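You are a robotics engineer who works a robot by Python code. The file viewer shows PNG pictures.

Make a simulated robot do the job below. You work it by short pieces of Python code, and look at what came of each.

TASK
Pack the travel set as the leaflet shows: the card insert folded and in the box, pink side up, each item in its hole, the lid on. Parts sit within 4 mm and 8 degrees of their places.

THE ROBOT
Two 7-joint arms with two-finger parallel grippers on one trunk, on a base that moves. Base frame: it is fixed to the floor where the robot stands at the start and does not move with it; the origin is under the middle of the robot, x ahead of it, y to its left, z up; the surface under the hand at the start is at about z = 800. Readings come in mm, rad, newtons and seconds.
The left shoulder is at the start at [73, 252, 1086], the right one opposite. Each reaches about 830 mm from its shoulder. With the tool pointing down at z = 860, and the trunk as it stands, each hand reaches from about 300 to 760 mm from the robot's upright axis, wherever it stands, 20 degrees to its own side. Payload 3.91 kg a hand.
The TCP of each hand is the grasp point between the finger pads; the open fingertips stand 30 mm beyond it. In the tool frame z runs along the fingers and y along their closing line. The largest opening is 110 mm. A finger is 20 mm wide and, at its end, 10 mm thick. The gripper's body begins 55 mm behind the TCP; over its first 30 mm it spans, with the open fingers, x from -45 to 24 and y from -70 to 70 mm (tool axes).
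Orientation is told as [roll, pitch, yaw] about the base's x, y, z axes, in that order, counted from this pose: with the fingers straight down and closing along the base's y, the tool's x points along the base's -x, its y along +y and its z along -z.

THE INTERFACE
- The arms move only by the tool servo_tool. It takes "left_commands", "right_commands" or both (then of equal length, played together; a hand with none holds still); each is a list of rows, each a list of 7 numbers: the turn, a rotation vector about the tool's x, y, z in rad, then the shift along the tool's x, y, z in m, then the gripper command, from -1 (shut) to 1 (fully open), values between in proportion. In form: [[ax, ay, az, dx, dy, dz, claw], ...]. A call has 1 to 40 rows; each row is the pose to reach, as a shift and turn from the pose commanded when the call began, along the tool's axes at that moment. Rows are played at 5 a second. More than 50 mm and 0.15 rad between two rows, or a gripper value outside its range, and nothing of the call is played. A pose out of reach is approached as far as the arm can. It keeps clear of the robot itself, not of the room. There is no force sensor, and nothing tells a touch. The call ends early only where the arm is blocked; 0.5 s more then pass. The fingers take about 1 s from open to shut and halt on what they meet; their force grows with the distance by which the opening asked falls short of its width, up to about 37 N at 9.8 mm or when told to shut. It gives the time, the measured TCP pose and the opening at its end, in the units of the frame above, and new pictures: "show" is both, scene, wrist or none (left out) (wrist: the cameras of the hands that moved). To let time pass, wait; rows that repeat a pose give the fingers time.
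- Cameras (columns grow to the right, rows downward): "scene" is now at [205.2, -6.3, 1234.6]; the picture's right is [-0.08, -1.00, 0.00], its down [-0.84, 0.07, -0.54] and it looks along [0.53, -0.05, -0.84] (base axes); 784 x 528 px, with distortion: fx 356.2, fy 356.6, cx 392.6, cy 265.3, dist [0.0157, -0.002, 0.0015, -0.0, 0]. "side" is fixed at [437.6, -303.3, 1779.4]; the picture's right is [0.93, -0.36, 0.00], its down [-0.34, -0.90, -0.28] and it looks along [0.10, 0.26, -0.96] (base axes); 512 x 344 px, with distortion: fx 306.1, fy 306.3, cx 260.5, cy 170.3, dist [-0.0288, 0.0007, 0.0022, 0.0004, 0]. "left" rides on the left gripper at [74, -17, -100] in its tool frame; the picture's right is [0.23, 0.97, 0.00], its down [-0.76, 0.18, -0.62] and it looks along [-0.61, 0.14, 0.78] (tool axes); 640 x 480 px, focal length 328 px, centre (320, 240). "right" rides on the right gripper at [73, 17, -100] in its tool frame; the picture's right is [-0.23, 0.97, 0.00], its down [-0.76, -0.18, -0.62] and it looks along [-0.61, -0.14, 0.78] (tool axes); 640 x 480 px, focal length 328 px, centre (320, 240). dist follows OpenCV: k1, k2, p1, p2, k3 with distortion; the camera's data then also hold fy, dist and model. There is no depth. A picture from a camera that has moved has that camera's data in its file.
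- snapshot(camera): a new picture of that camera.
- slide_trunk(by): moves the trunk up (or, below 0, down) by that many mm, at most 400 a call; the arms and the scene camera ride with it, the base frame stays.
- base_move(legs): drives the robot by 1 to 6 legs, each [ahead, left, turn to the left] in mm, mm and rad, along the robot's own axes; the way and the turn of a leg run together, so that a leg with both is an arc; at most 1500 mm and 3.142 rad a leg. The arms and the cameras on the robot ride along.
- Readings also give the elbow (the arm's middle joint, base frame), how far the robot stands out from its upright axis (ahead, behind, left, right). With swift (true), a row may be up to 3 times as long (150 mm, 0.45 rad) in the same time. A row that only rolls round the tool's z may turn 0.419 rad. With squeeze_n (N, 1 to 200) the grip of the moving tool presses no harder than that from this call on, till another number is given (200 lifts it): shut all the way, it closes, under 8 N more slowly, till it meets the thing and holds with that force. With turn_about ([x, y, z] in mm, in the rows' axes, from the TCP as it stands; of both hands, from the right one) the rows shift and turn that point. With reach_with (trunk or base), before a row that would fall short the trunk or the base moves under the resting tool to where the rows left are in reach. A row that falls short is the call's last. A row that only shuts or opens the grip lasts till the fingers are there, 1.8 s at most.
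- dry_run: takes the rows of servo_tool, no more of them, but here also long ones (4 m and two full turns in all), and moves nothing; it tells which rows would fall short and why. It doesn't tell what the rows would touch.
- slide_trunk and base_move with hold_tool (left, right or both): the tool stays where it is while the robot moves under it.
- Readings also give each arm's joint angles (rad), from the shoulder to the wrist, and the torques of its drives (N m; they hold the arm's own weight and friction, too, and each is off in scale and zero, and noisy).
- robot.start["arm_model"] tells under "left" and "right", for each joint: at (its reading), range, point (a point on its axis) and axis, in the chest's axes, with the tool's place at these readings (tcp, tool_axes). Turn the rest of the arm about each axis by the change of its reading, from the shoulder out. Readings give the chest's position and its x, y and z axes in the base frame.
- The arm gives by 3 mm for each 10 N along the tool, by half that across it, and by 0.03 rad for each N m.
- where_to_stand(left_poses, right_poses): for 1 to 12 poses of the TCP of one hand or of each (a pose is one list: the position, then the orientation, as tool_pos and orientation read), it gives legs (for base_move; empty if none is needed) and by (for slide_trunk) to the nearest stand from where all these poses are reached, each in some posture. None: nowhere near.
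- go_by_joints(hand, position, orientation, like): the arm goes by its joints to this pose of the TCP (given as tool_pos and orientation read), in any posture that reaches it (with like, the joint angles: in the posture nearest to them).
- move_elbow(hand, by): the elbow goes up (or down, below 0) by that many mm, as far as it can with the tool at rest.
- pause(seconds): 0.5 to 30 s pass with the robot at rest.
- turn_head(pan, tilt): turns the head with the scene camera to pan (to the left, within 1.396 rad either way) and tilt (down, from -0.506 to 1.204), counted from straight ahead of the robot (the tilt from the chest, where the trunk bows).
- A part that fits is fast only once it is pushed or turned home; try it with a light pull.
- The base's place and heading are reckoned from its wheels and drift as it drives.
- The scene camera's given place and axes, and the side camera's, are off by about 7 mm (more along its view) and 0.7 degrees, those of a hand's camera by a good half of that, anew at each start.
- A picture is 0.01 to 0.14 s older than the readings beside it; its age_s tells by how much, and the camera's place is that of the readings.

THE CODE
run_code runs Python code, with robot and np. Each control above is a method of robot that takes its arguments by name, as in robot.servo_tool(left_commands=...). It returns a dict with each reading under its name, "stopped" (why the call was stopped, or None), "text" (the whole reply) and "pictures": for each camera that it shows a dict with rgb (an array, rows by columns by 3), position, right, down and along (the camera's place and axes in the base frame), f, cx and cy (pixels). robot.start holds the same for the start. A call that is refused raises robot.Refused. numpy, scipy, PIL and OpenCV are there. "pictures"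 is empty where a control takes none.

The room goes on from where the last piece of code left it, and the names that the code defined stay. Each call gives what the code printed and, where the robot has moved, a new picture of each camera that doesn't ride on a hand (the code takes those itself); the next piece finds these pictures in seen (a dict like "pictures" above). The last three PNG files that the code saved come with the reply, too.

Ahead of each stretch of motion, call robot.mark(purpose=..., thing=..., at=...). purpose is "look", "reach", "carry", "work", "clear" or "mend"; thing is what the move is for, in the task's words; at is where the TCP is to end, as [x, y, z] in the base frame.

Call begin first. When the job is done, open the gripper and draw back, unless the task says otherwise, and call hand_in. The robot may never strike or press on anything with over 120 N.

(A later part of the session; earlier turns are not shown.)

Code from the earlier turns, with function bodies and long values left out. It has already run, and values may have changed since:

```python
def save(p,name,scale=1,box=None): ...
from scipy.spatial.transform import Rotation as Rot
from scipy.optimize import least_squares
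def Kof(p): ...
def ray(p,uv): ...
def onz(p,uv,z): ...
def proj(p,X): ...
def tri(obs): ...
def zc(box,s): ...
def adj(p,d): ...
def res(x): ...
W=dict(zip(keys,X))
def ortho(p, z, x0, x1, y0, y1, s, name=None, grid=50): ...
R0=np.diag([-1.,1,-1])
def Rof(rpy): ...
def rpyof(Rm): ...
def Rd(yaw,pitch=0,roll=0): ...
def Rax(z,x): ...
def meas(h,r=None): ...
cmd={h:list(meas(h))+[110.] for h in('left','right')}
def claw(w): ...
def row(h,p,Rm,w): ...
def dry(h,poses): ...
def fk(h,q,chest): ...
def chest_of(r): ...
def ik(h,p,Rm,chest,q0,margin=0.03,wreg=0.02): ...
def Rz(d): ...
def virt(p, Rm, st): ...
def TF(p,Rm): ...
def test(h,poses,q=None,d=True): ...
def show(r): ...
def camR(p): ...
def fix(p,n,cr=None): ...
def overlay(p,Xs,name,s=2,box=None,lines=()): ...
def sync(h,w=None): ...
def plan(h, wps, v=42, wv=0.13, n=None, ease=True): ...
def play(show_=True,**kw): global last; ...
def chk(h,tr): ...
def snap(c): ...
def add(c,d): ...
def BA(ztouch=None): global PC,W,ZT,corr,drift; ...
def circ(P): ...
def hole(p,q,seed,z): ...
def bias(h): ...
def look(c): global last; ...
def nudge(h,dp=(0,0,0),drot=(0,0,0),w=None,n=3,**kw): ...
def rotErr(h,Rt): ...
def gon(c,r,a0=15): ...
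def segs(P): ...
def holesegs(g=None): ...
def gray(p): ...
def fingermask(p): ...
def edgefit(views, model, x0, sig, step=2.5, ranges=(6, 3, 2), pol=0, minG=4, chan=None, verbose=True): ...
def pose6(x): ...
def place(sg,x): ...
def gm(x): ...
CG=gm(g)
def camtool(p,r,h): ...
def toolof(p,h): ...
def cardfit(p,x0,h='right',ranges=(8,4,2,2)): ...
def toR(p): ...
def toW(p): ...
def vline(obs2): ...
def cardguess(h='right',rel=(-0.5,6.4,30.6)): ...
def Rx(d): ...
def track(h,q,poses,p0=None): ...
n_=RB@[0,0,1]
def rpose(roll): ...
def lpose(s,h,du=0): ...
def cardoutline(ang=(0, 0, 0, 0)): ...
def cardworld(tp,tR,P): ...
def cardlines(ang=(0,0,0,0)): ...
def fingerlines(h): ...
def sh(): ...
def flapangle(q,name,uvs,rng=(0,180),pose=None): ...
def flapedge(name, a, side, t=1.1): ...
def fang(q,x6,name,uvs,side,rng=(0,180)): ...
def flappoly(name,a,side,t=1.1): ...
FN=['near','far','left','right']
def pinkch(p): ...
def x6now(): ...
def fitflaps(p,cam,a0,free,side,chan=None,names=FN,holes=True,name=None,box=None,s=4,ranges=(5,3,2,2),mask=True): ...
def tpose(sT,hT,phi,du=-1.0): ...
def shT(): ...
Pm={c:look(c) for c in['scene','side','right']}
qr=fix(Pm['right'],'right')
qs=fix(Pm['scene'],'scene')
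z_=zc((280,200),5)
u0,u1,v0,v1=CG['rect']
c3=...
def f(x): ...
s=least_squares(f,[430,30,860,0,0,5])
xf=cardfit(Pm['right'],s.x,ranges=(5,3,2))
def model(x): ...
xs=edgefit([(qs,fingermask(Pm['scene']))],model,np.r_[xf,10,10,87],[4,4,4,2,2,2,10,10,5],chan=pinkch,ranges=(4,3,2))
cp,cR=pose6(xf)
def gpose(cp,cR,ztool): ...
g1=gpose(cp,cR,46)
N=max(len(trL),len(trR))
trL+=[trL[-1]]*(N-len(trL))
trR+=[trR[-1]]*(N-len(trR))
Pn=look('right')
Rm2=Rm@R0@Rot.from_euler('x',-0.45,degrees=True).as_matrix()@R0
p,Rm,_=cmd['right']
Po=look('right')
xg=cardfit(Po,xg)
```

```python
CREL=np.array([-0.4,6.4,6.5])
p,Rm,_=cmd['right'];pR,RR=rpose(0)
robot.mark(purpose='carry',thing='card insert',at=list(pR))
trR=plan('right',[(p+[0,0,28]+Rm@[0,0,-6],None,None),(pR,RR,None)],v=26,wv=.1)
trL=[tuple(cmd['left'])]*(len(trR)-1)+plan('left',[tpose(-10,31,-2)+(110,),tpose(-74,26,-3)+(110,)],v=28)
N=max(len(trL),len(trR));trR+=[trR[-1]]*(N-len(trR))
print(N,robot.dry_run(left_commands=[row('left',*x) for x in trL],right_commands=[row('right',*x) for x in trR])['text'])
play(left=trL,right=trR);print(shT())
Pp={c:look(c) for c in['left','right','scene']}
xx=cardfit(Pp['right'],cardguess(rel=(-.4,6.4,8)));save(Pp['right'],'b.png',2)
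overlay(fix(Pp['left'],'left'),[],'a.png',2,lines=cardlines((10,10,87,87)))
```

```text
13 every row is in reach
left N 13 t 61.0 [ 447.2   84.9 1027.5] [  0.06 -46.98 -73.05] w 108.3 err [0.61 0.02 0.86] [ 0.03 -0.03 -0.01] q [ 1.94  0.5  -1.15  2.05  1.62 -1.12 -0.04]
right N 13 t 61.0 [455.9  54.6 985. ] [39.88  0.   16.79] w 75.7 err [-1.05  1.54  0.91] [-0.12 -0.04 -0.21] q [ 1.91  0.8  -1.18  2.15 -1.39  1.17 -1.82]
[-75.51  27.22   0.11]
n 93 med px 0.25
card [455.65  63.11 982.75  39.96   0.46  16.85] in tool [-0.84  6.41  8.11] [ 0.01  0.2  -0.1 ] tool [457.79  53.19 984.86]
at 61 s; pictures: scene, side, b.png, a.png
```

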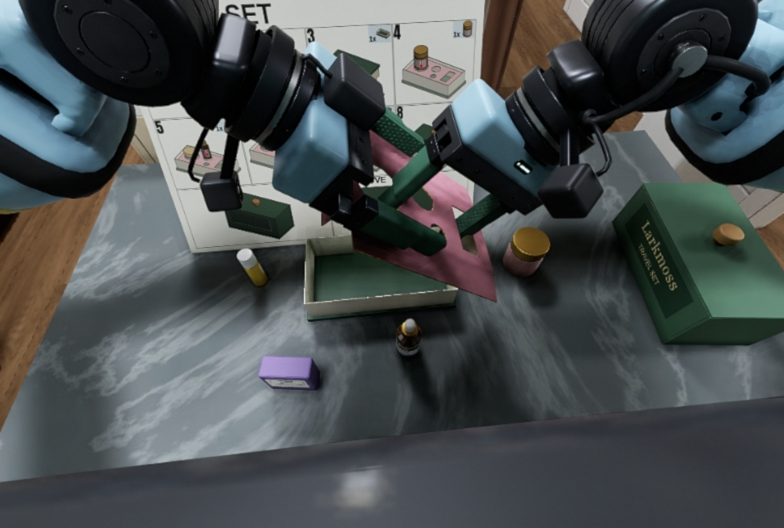

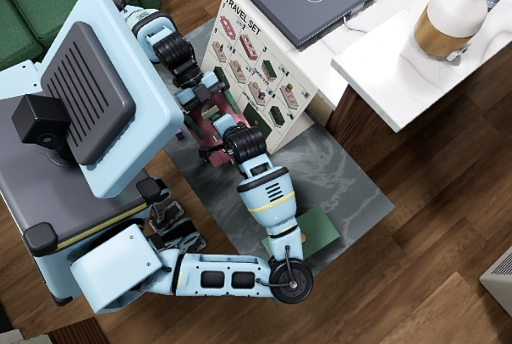

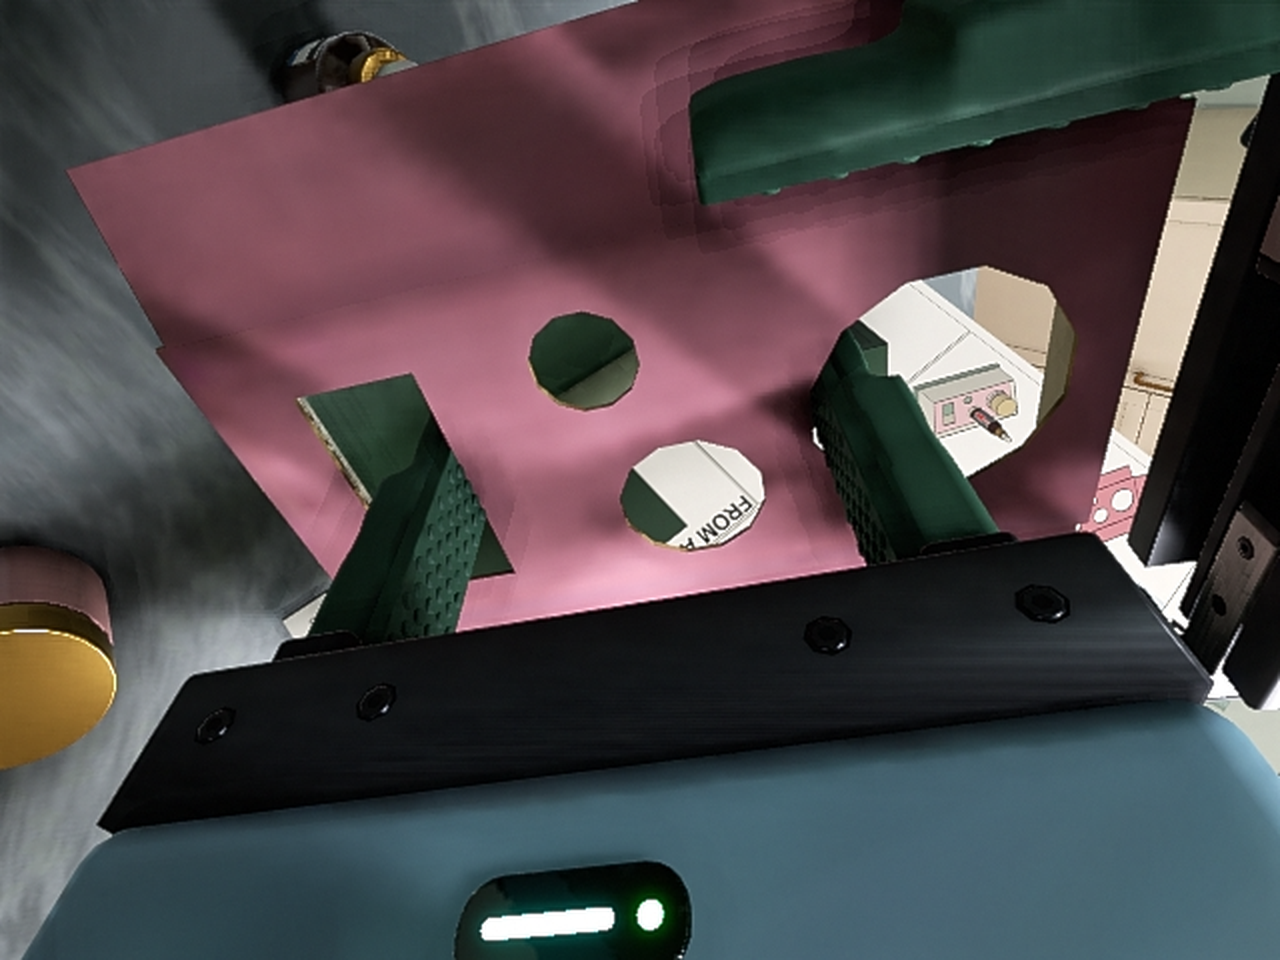

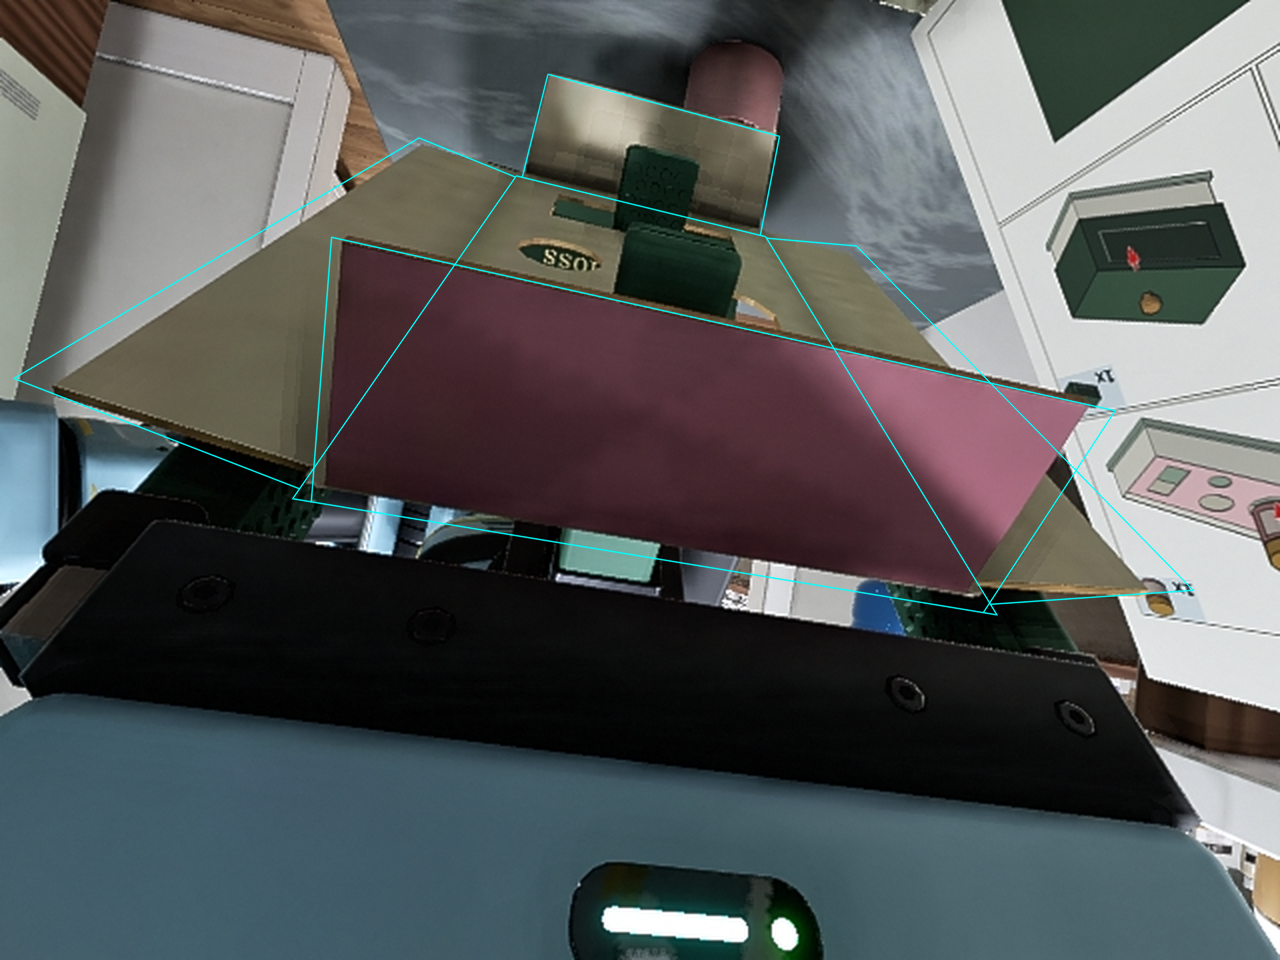

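```python
robot.mark(purpose='work',thing='card insert long flaps',at=list(tpose(-74,-4.5,26)[0]))
play(left=plan('left',[tpose(-74,4,-3)+(110,)],v=5));print(shT(),(meas('right')[0]-cmd['right'][0])@n_)
Pq={c:look(c) for c in['left','right']}
xx=cardfit(Pq['right'],cardguess(rel=(-.4,6.4,8)),ranges=(12,8,4,2));save(Pq['right'],'b.png',2);save(Pq['left'],'a.png',2)
```

```text
left N 7 t 62.6 [ 444.    94.4 1014.7] [  0.34 -48.13 -73.57] w 108.0 err [ 1.55 -4.    4.91] [-1.01 -0.55 -0.31] q [ 1.89  0.54 -1.15  2.08  1.61 -1.09 -0.08]
[-74.99  17.1   -0.09] -5.899402774960529
n 85 med px 0.19
card [452.61  67.55 977.73  39.41   0.44  16.99] in tool [-0.75  6.4   8.18] [ 0.05 -0.03  0.08] tool [454.87  57.64 979.99]
at 63 s; pictures: scene, side, b.png, a.png
```

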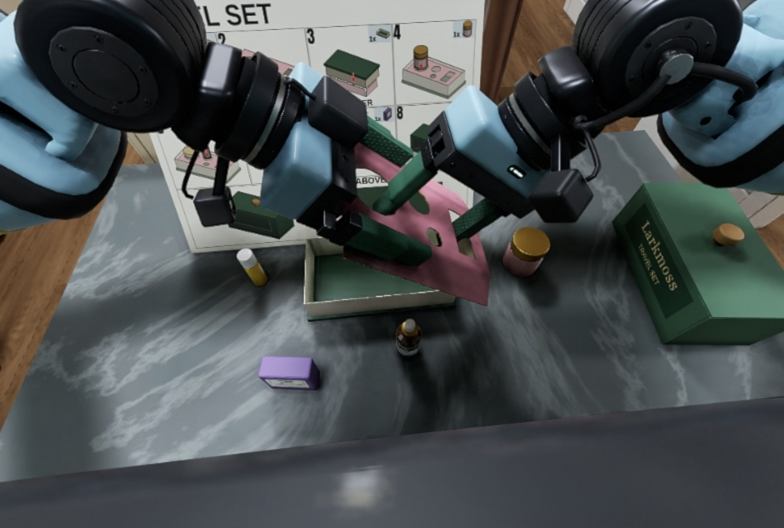

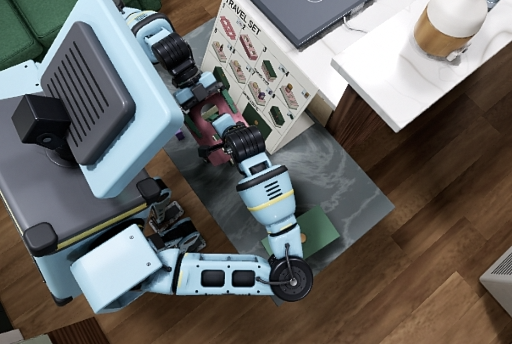

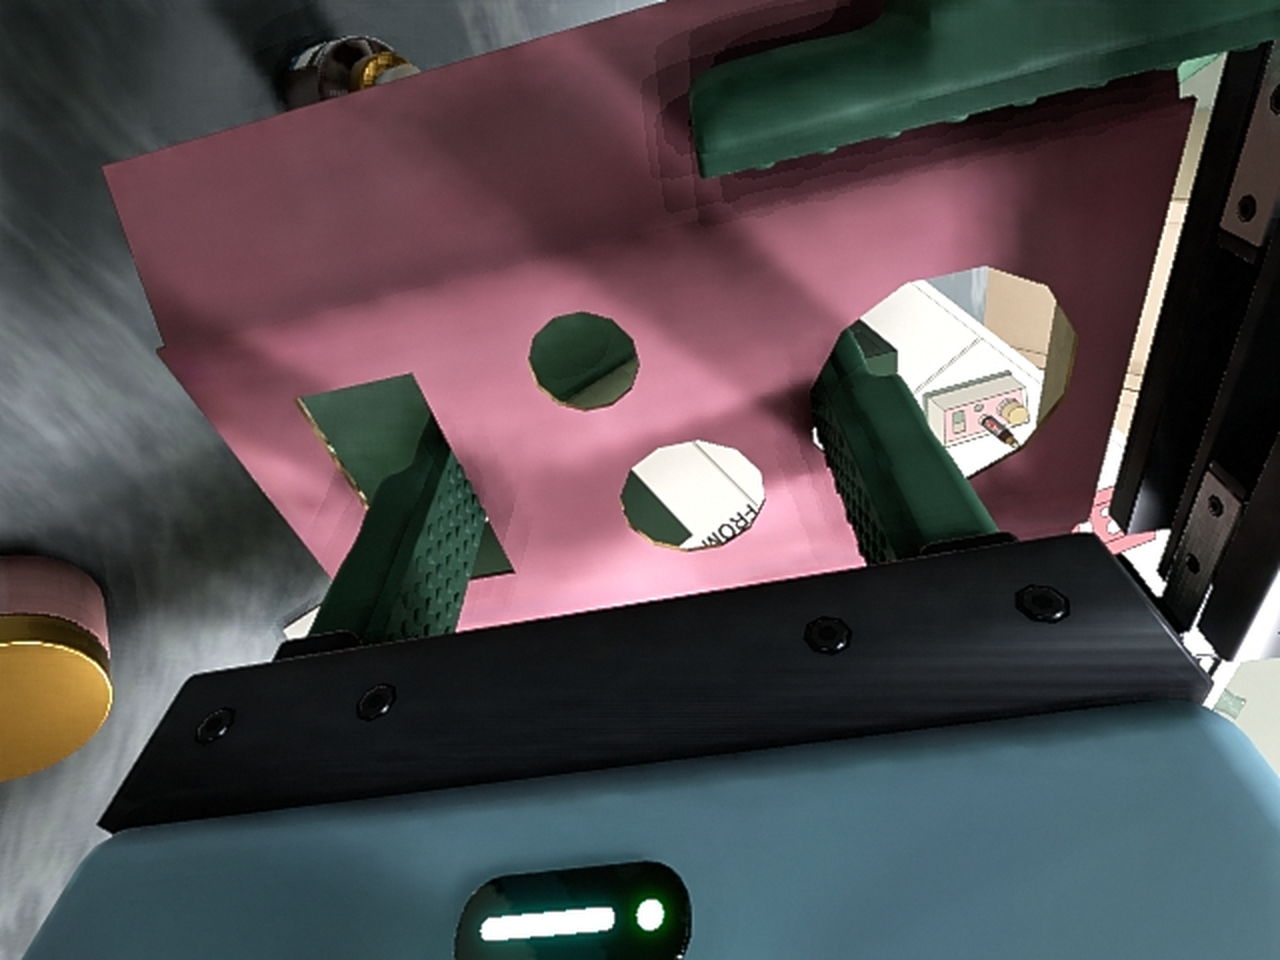

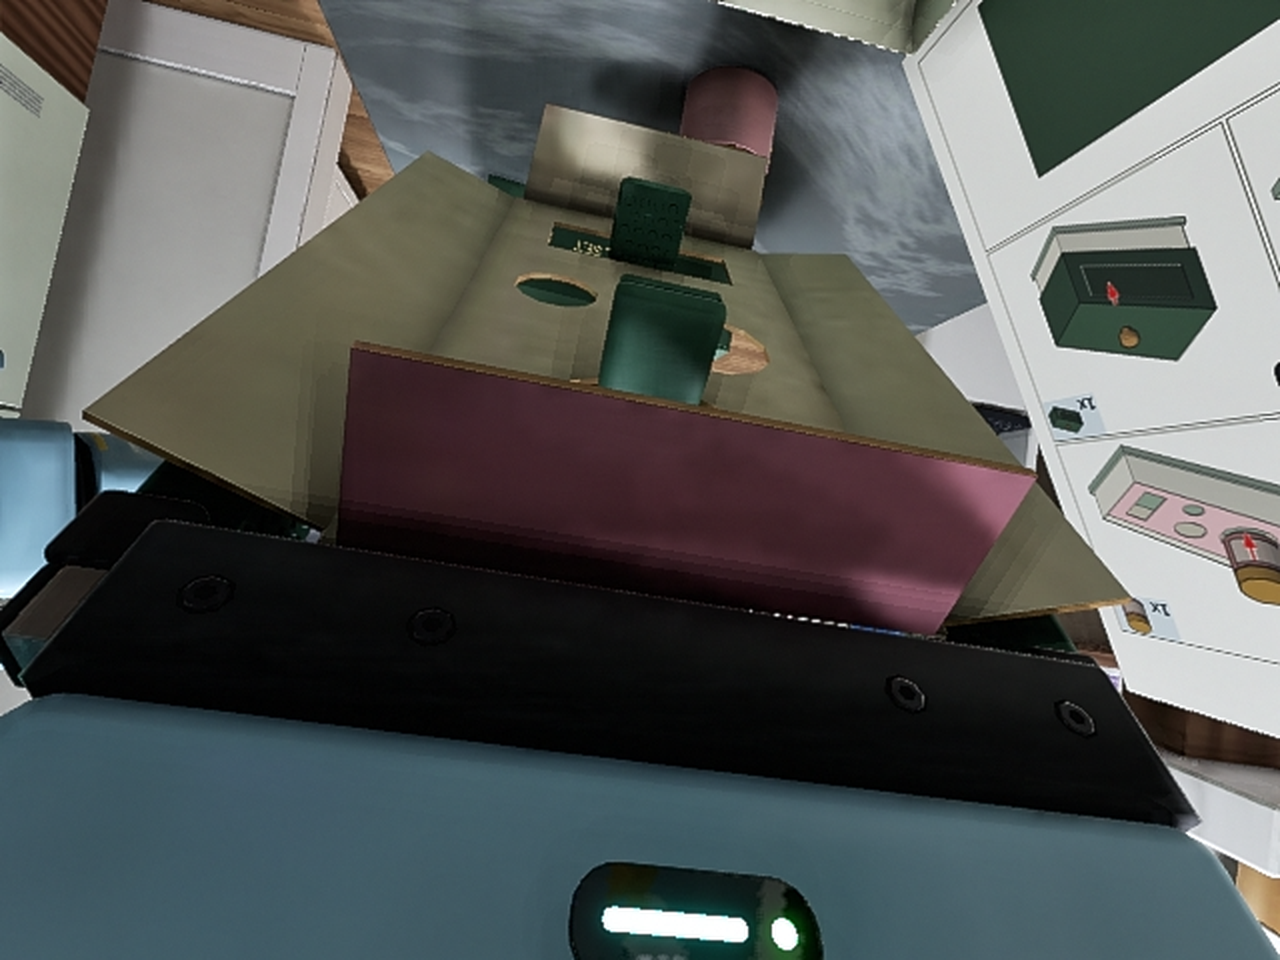

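```python
play(left=plan('left',[tpose(-74,-4,-3)+(110,)],v=4));print(shT(),(meas('right')[0]-cmd['right'][0])@n_)
Pq={c:look(c) for c in['left','right']}
xx=cardfit(Pq['right'],cardguess(rel=(-.4,6.4,8)),ranges=(12,8,4,2));save(Pq['right'],'b.png',2);save(Pq['left'],'a.png',2)
```

```text
left N 4 t 63.9 [ 442.4  101.8 1005.9] [  0.57 -47.84 -73.34] w 109.0 err [ 1.45 -1.52  2.24] [-0.69 -0.61  0.08] q [ 1.87  0.57 -1.15  2.1   1.61 -1.09 -0.09]
[-73.21   3.87   1.56] -4.442914030160757
n 101 med px 0.09
card [454.52  64.19 980.26  39.52   0.3   17.11] in tool [-0.48  6.51  8.01] [-0.07  0.12  0.21] tool [457.01  54.37 982.3 ]
at 64 s; pictures: scene, side, b.png, a.png
```

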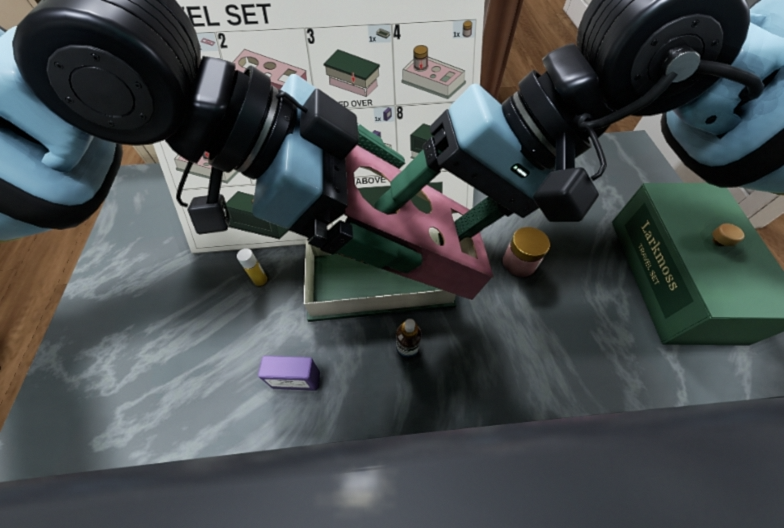

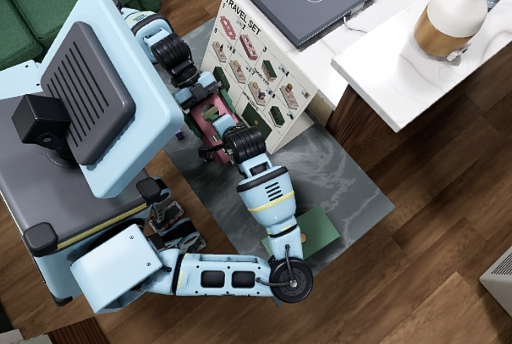

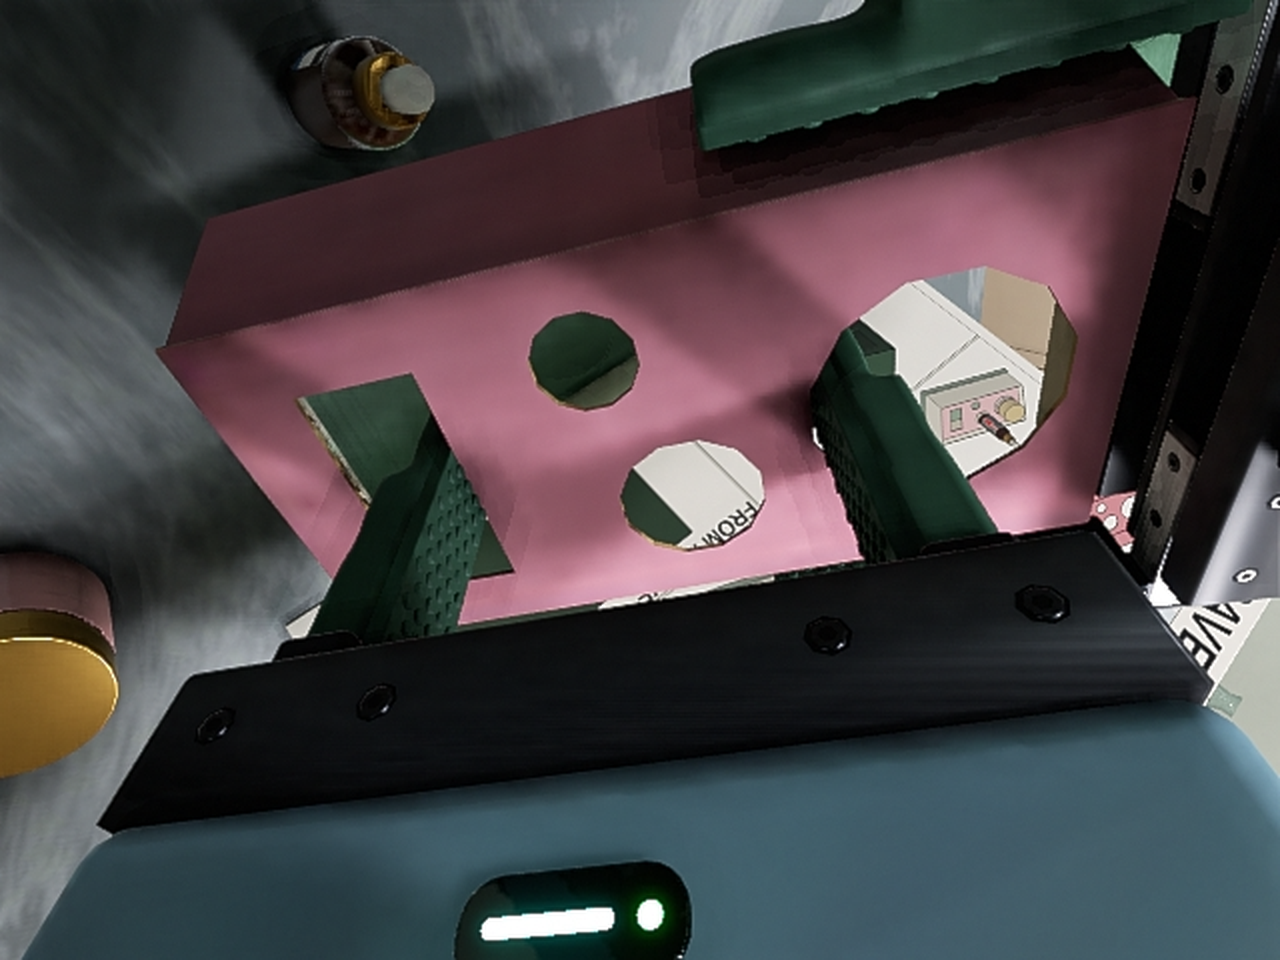

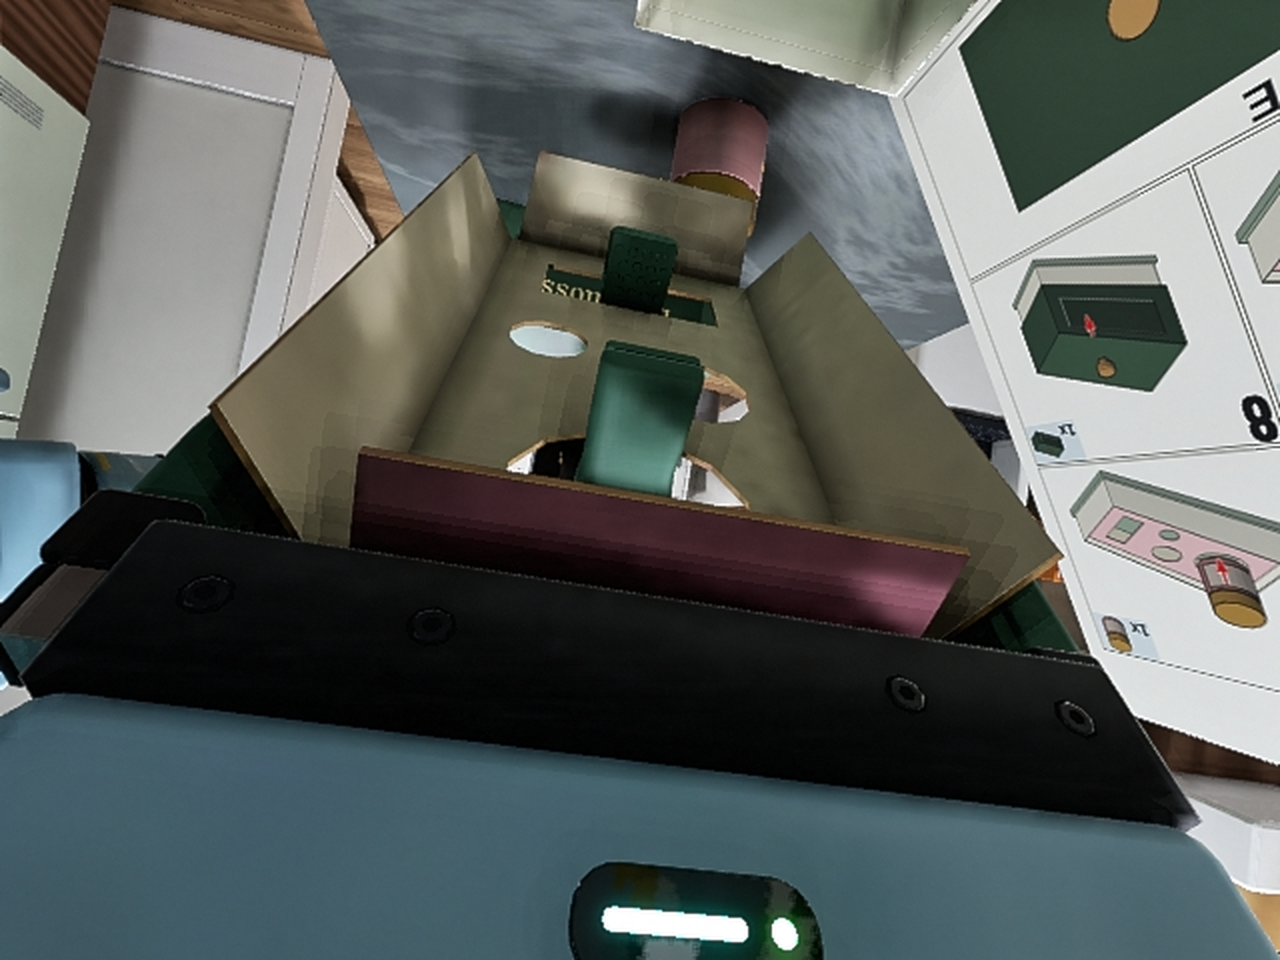

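```python
tr=plan('left',[tpose(-72,-10,3,-2)+(110,),tpose(-68,-15,14,-2)+(104,),tpose(-64,-17,26,-2)+(95,)],v=7,wv=.11)
play(left=tr);print(shT(),(meas('right')[0]-cmd['right'][0])@n_)
Pq={c:look(c) for c in['left','right']}
xx=cardfit(Pq['right'],cardguess(rel=(-.4,6.4,8)),ranges=(12,8,4,2));save(Pq['right'],'b.png',2);save(Pq['left'],'a.png',2)
```

```text
left N 7 t 65.7 [435.8 120.6 985.7] [ -0.11 -75.75 -72.82] w 93.4 err [ 1.3  -0.39  1.16] [0.24 0.1  0.07] q [ 1.46  0.73 -1.    2.15  1.76 -0.67 -0.52]
[-65.11 -14.07  -0.03] -1.6416808708496418
n 117 med px 0.09
card [454.53  63.38 982.14  39.76   0.42  17.36] in tool [-0.52  6.5   8.13] [-0.2   0.4   0.16] tool [457.02  53.46 984.21]
at 66 s; pictures: scene, side, b.png, a.png
```

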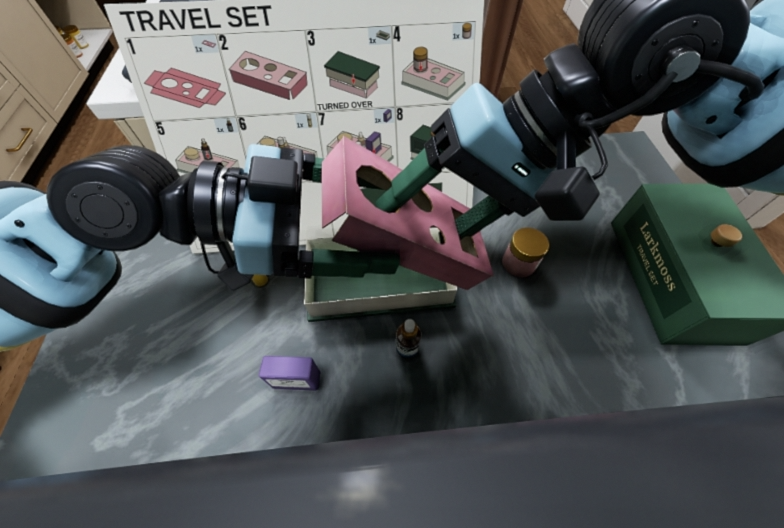

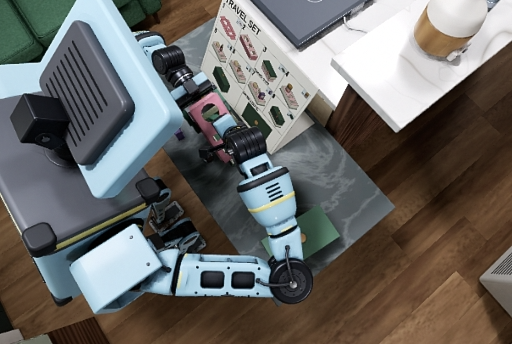

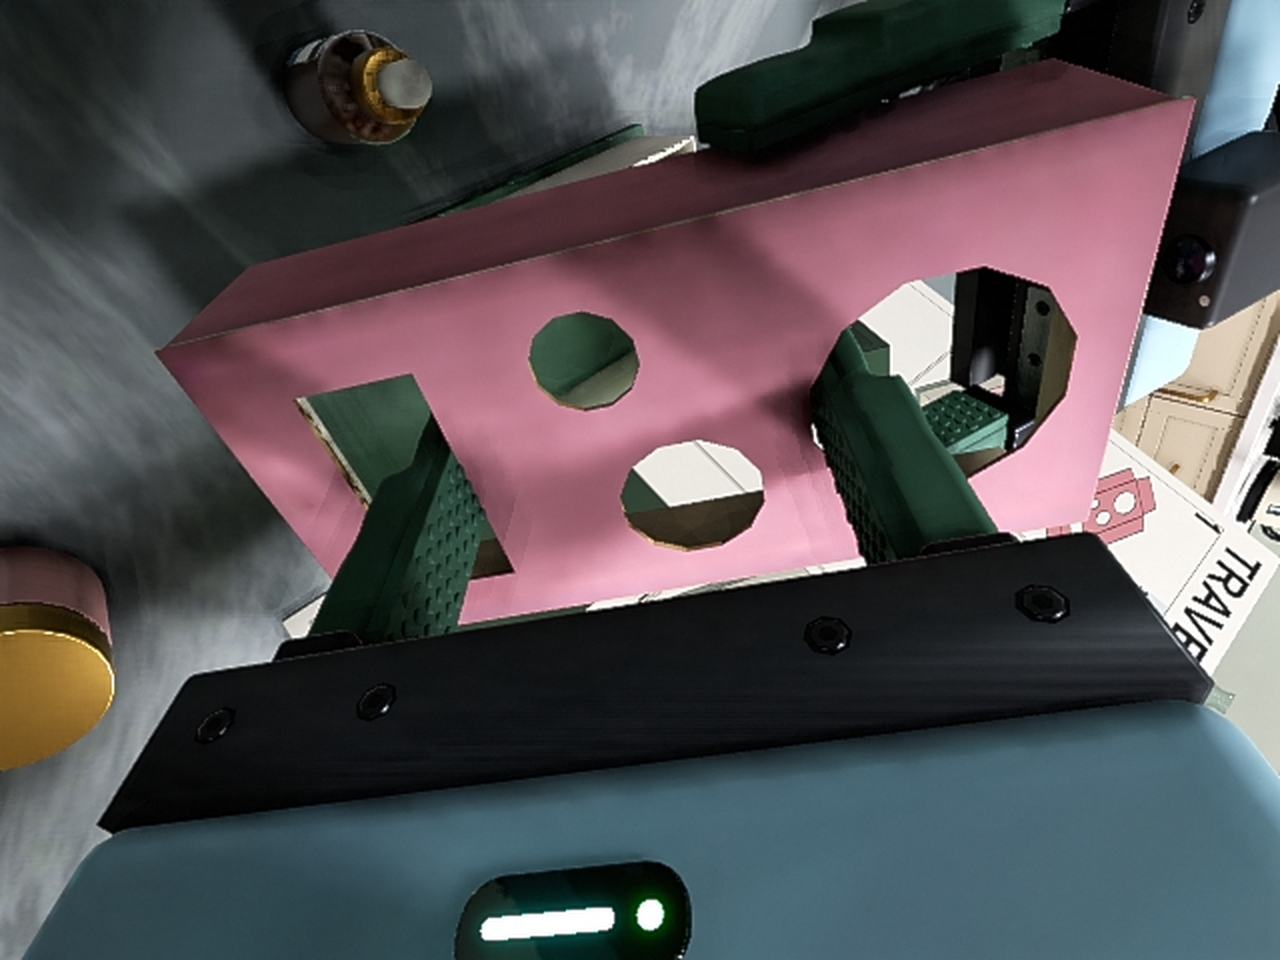

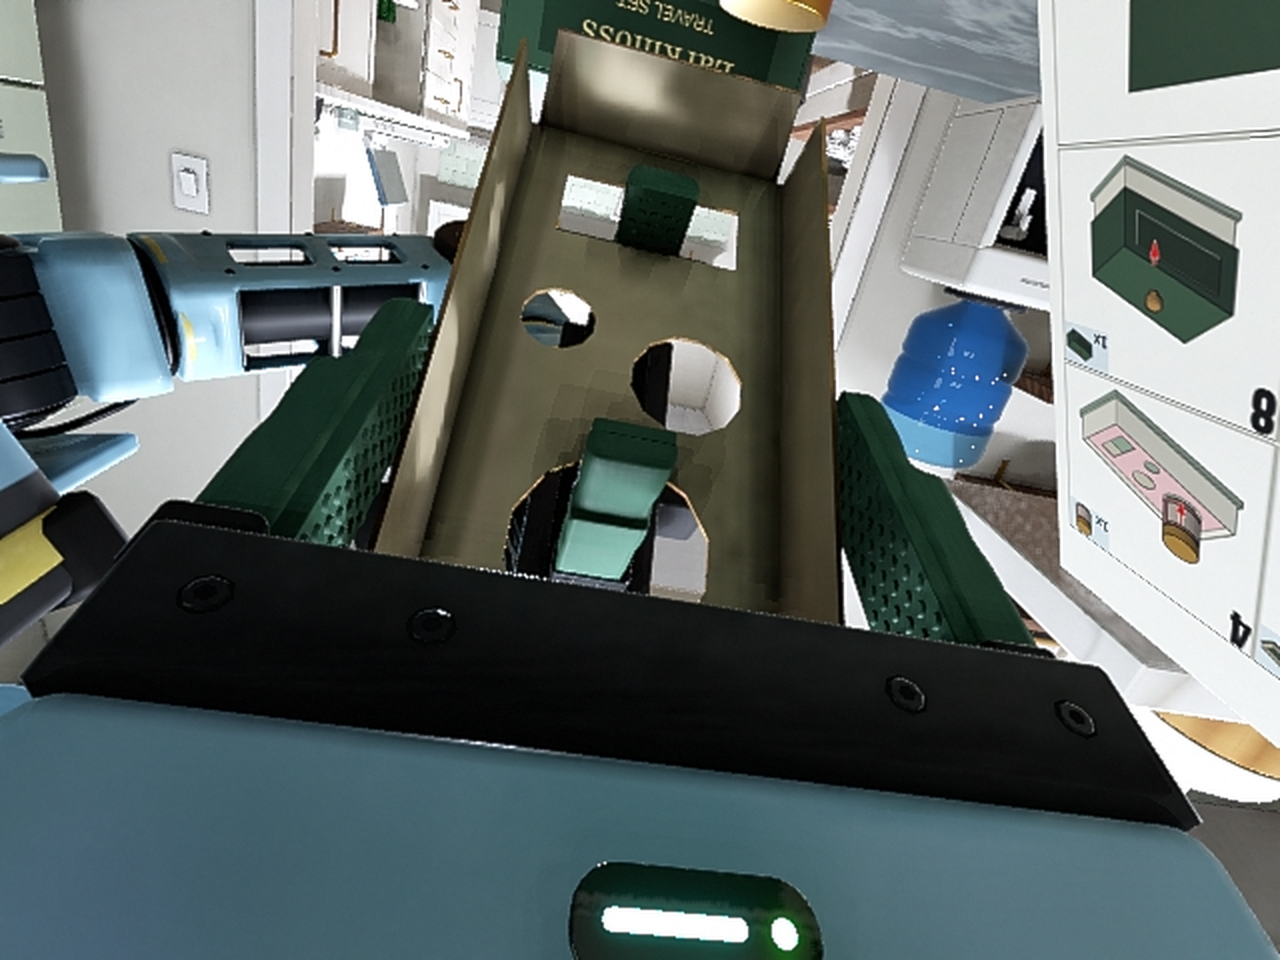

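```python
seq=[(-18,84),(-18,74),(-17,64),(-15,55),(-12.5,47),(-9.5,42),(-6.5,39),(-4.5,38.5)]
play(left=[tpose(-64,h,26,-2)+(w,) for h,w in seq]);print(shT(),(meas('right')[0]-cmd['right'][0])@n_)
Pq={c:look(c) for c in['left','right']}
xx=cardfit(Pq['right'],cardguess(rel=(-.4,6.4,8)),ranges=(12,8,4,2));save(Pq['right'],'b.png',2);save(Pq['left'],'a.png',2)
```

```text
left N 8 t 68.3 [437.3 113.7 993.2] [ -0.69 -75.46 -72.25] w 39.4 err [ 0.45  0.39 -0.91] [0.47 0.32 0.08] q [ 1.49  0.7  -1.    2.15  1.73 -0.67 -0.46]
[-66.12  -7.51  -1.85] 1.9016486079368
n 123 med px 0.09
card [454.81  62.2  985.04  40.33   0.18  17.26] in tool [-0.5   6.46  8.1 ] [-0.21  0.29  0.19] tool [457.3   52.32 987.  ]
at 68 s; pictures: scene, side, b.png, a.png
```

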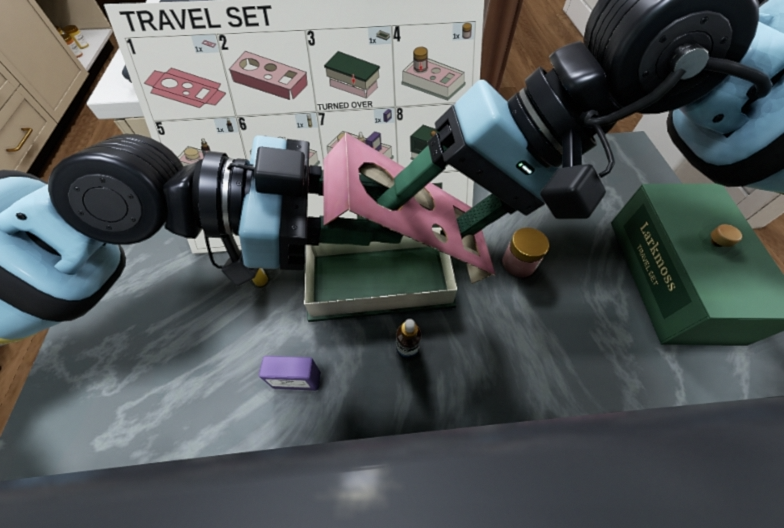

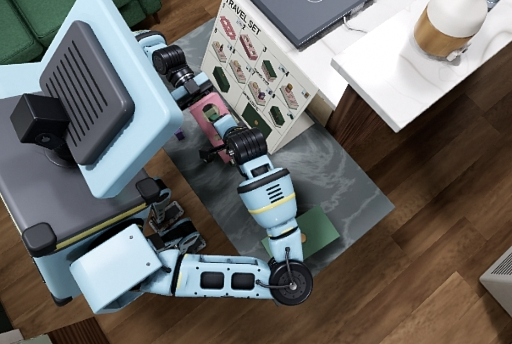

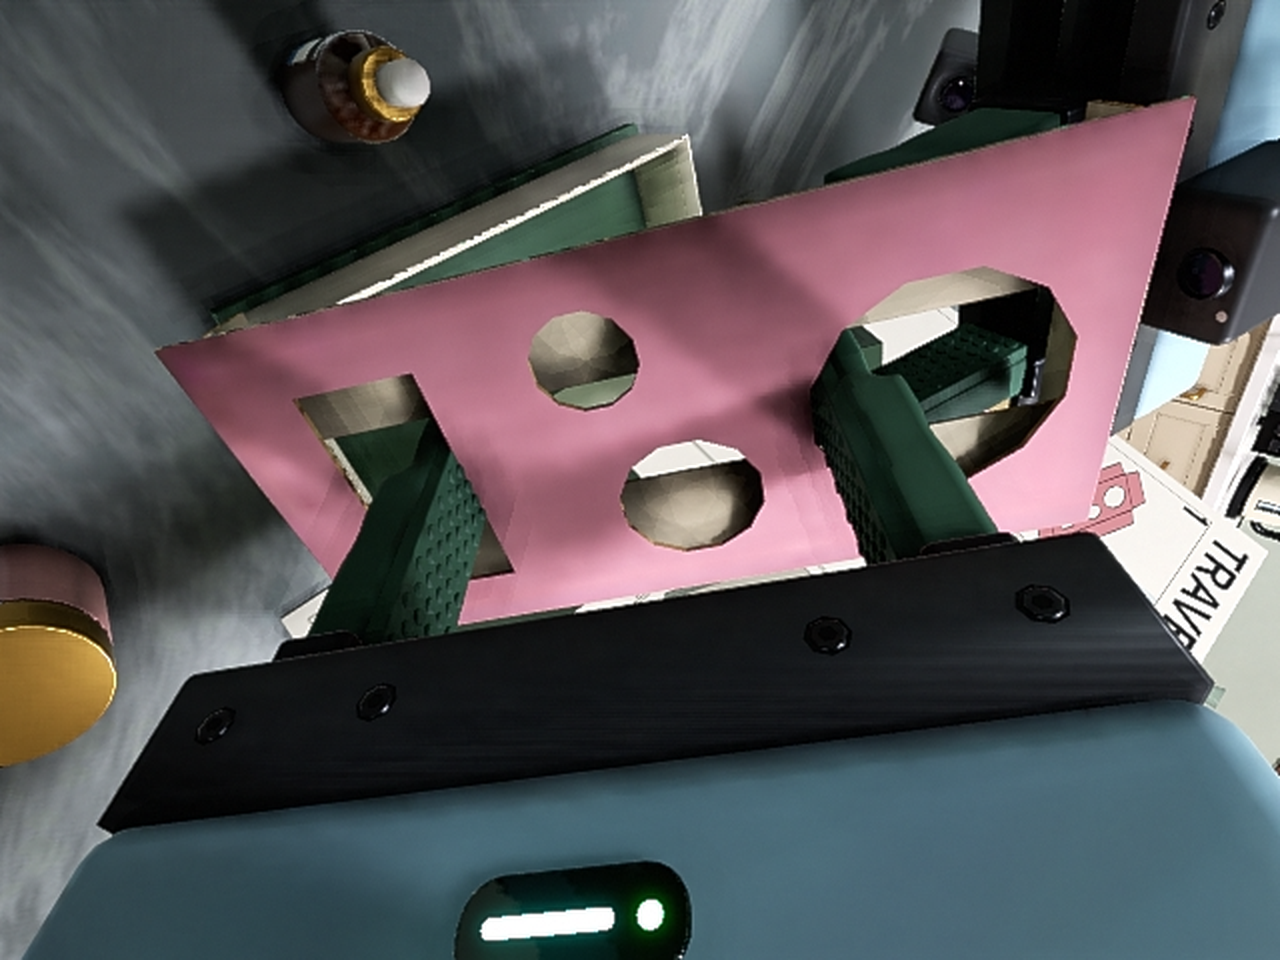

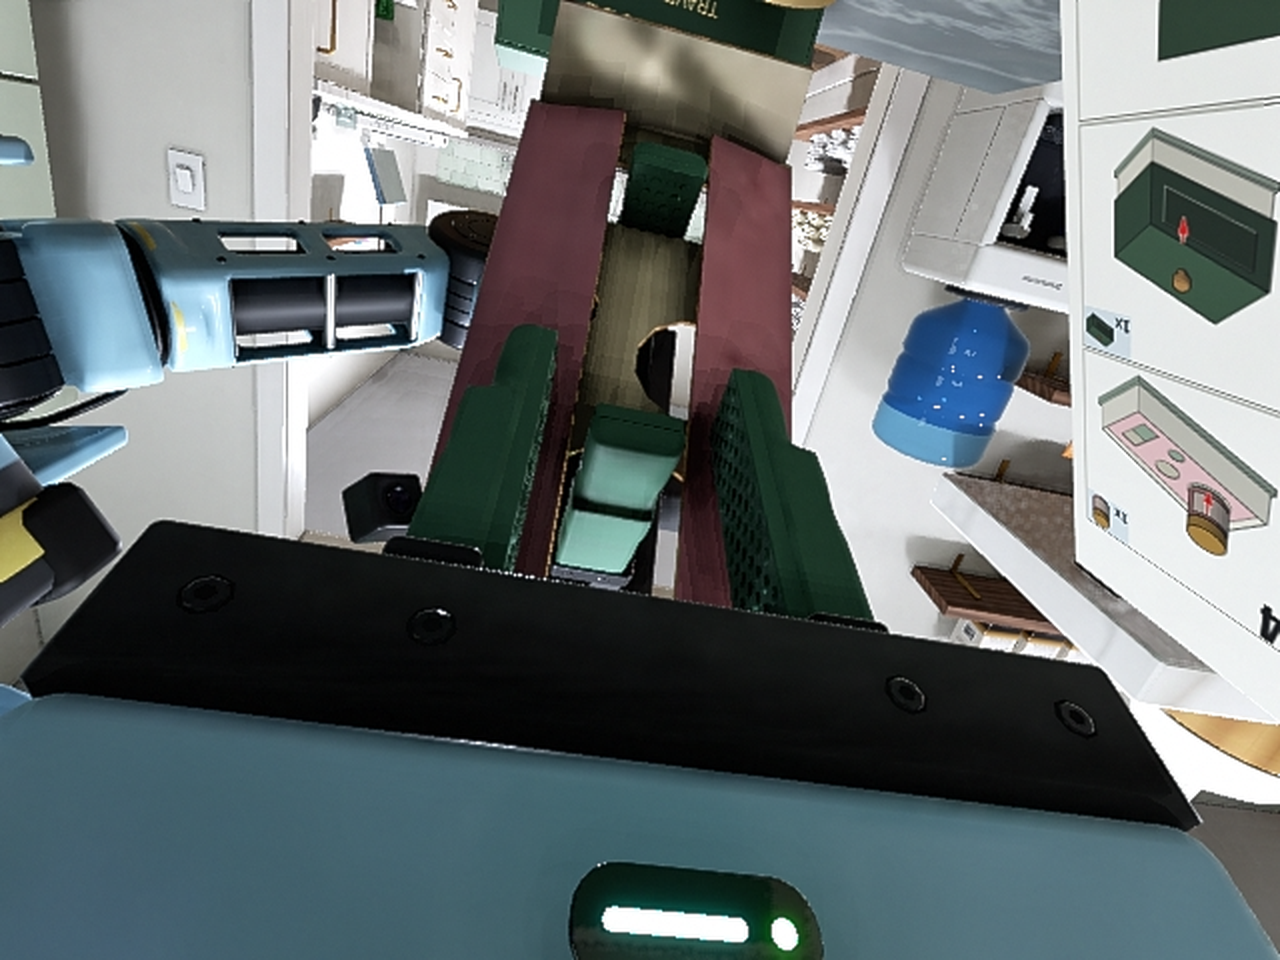

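```python
play(left=[tpose(-64,h,26,-1)+(38.5,) for h in(-2.5,-1,-1)]);print(shT(),(meas('right')[0]-cmd['right'][0])@n_)
Pq=look('right');xx=cardfit(Pq,cardguess(rel=(-.4,6.4,8)))
robot.mark(purpose='clear',thing='card insert long flaps',at=list(tpose(-64,-20,26)[0]))
seq=[(-7,39),(-13,48),(-17,64),(-19,84),(-20,104),(-20,110)]
play(left=[tpose(-64,h,26,-1)+(w,) for h,w in seq]);print(shT())
Pr={c:look(c) for c in['left','right','scene']}
xx=cardfit(Pr['right'],cardguess(rel=(-.4,6.4,8)));save(Pr['right'],'b.png',2);save(Pr['left'],'a.png',2.6,(120,0,520,330))
```

```text
left N 3 t 69.0 [439.3 113.4 994.5] [ -0.92 -75.4  -72.02] w 39.4 err [ 0.83  1.95 -2.29] [0.5  0.4  0.09] q [ 1.5   0.7  -1.    2.15  1.73 -0.68 -0.46]
[-65.31  -7.37  -0.54] 3.2680559099658675
n 123 med px 0.1
card [455.21  62.45 985.13  40.45   0.21  17.26] in tool [-0.49  6.47  8.09] [-0.21  0.29  0.2 ] tool [457.71  52.57 987.05]
left N 6 t 70.5 [434.6 123.3 982.5] [  0.63 -76.09 -73.45] w 110.0 err [-0.29  0.17  0.26] [-0.04 -0.17  0.16] q [ 1.44  0.73 -0.99  2.15  1.76 -0.67 -0.54]
[-63.53 -19.61  -0.84]
n 120 med px 0.11
card [454.42  62.97 982.76  40.05   0.42  17.37] in tool [-0.51  6.53  8.14] [-0.21  0.39  0.15] tool [456.93  53.03 984.76]
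at 71 s; pictures: scene, side, b.png, a.png
```

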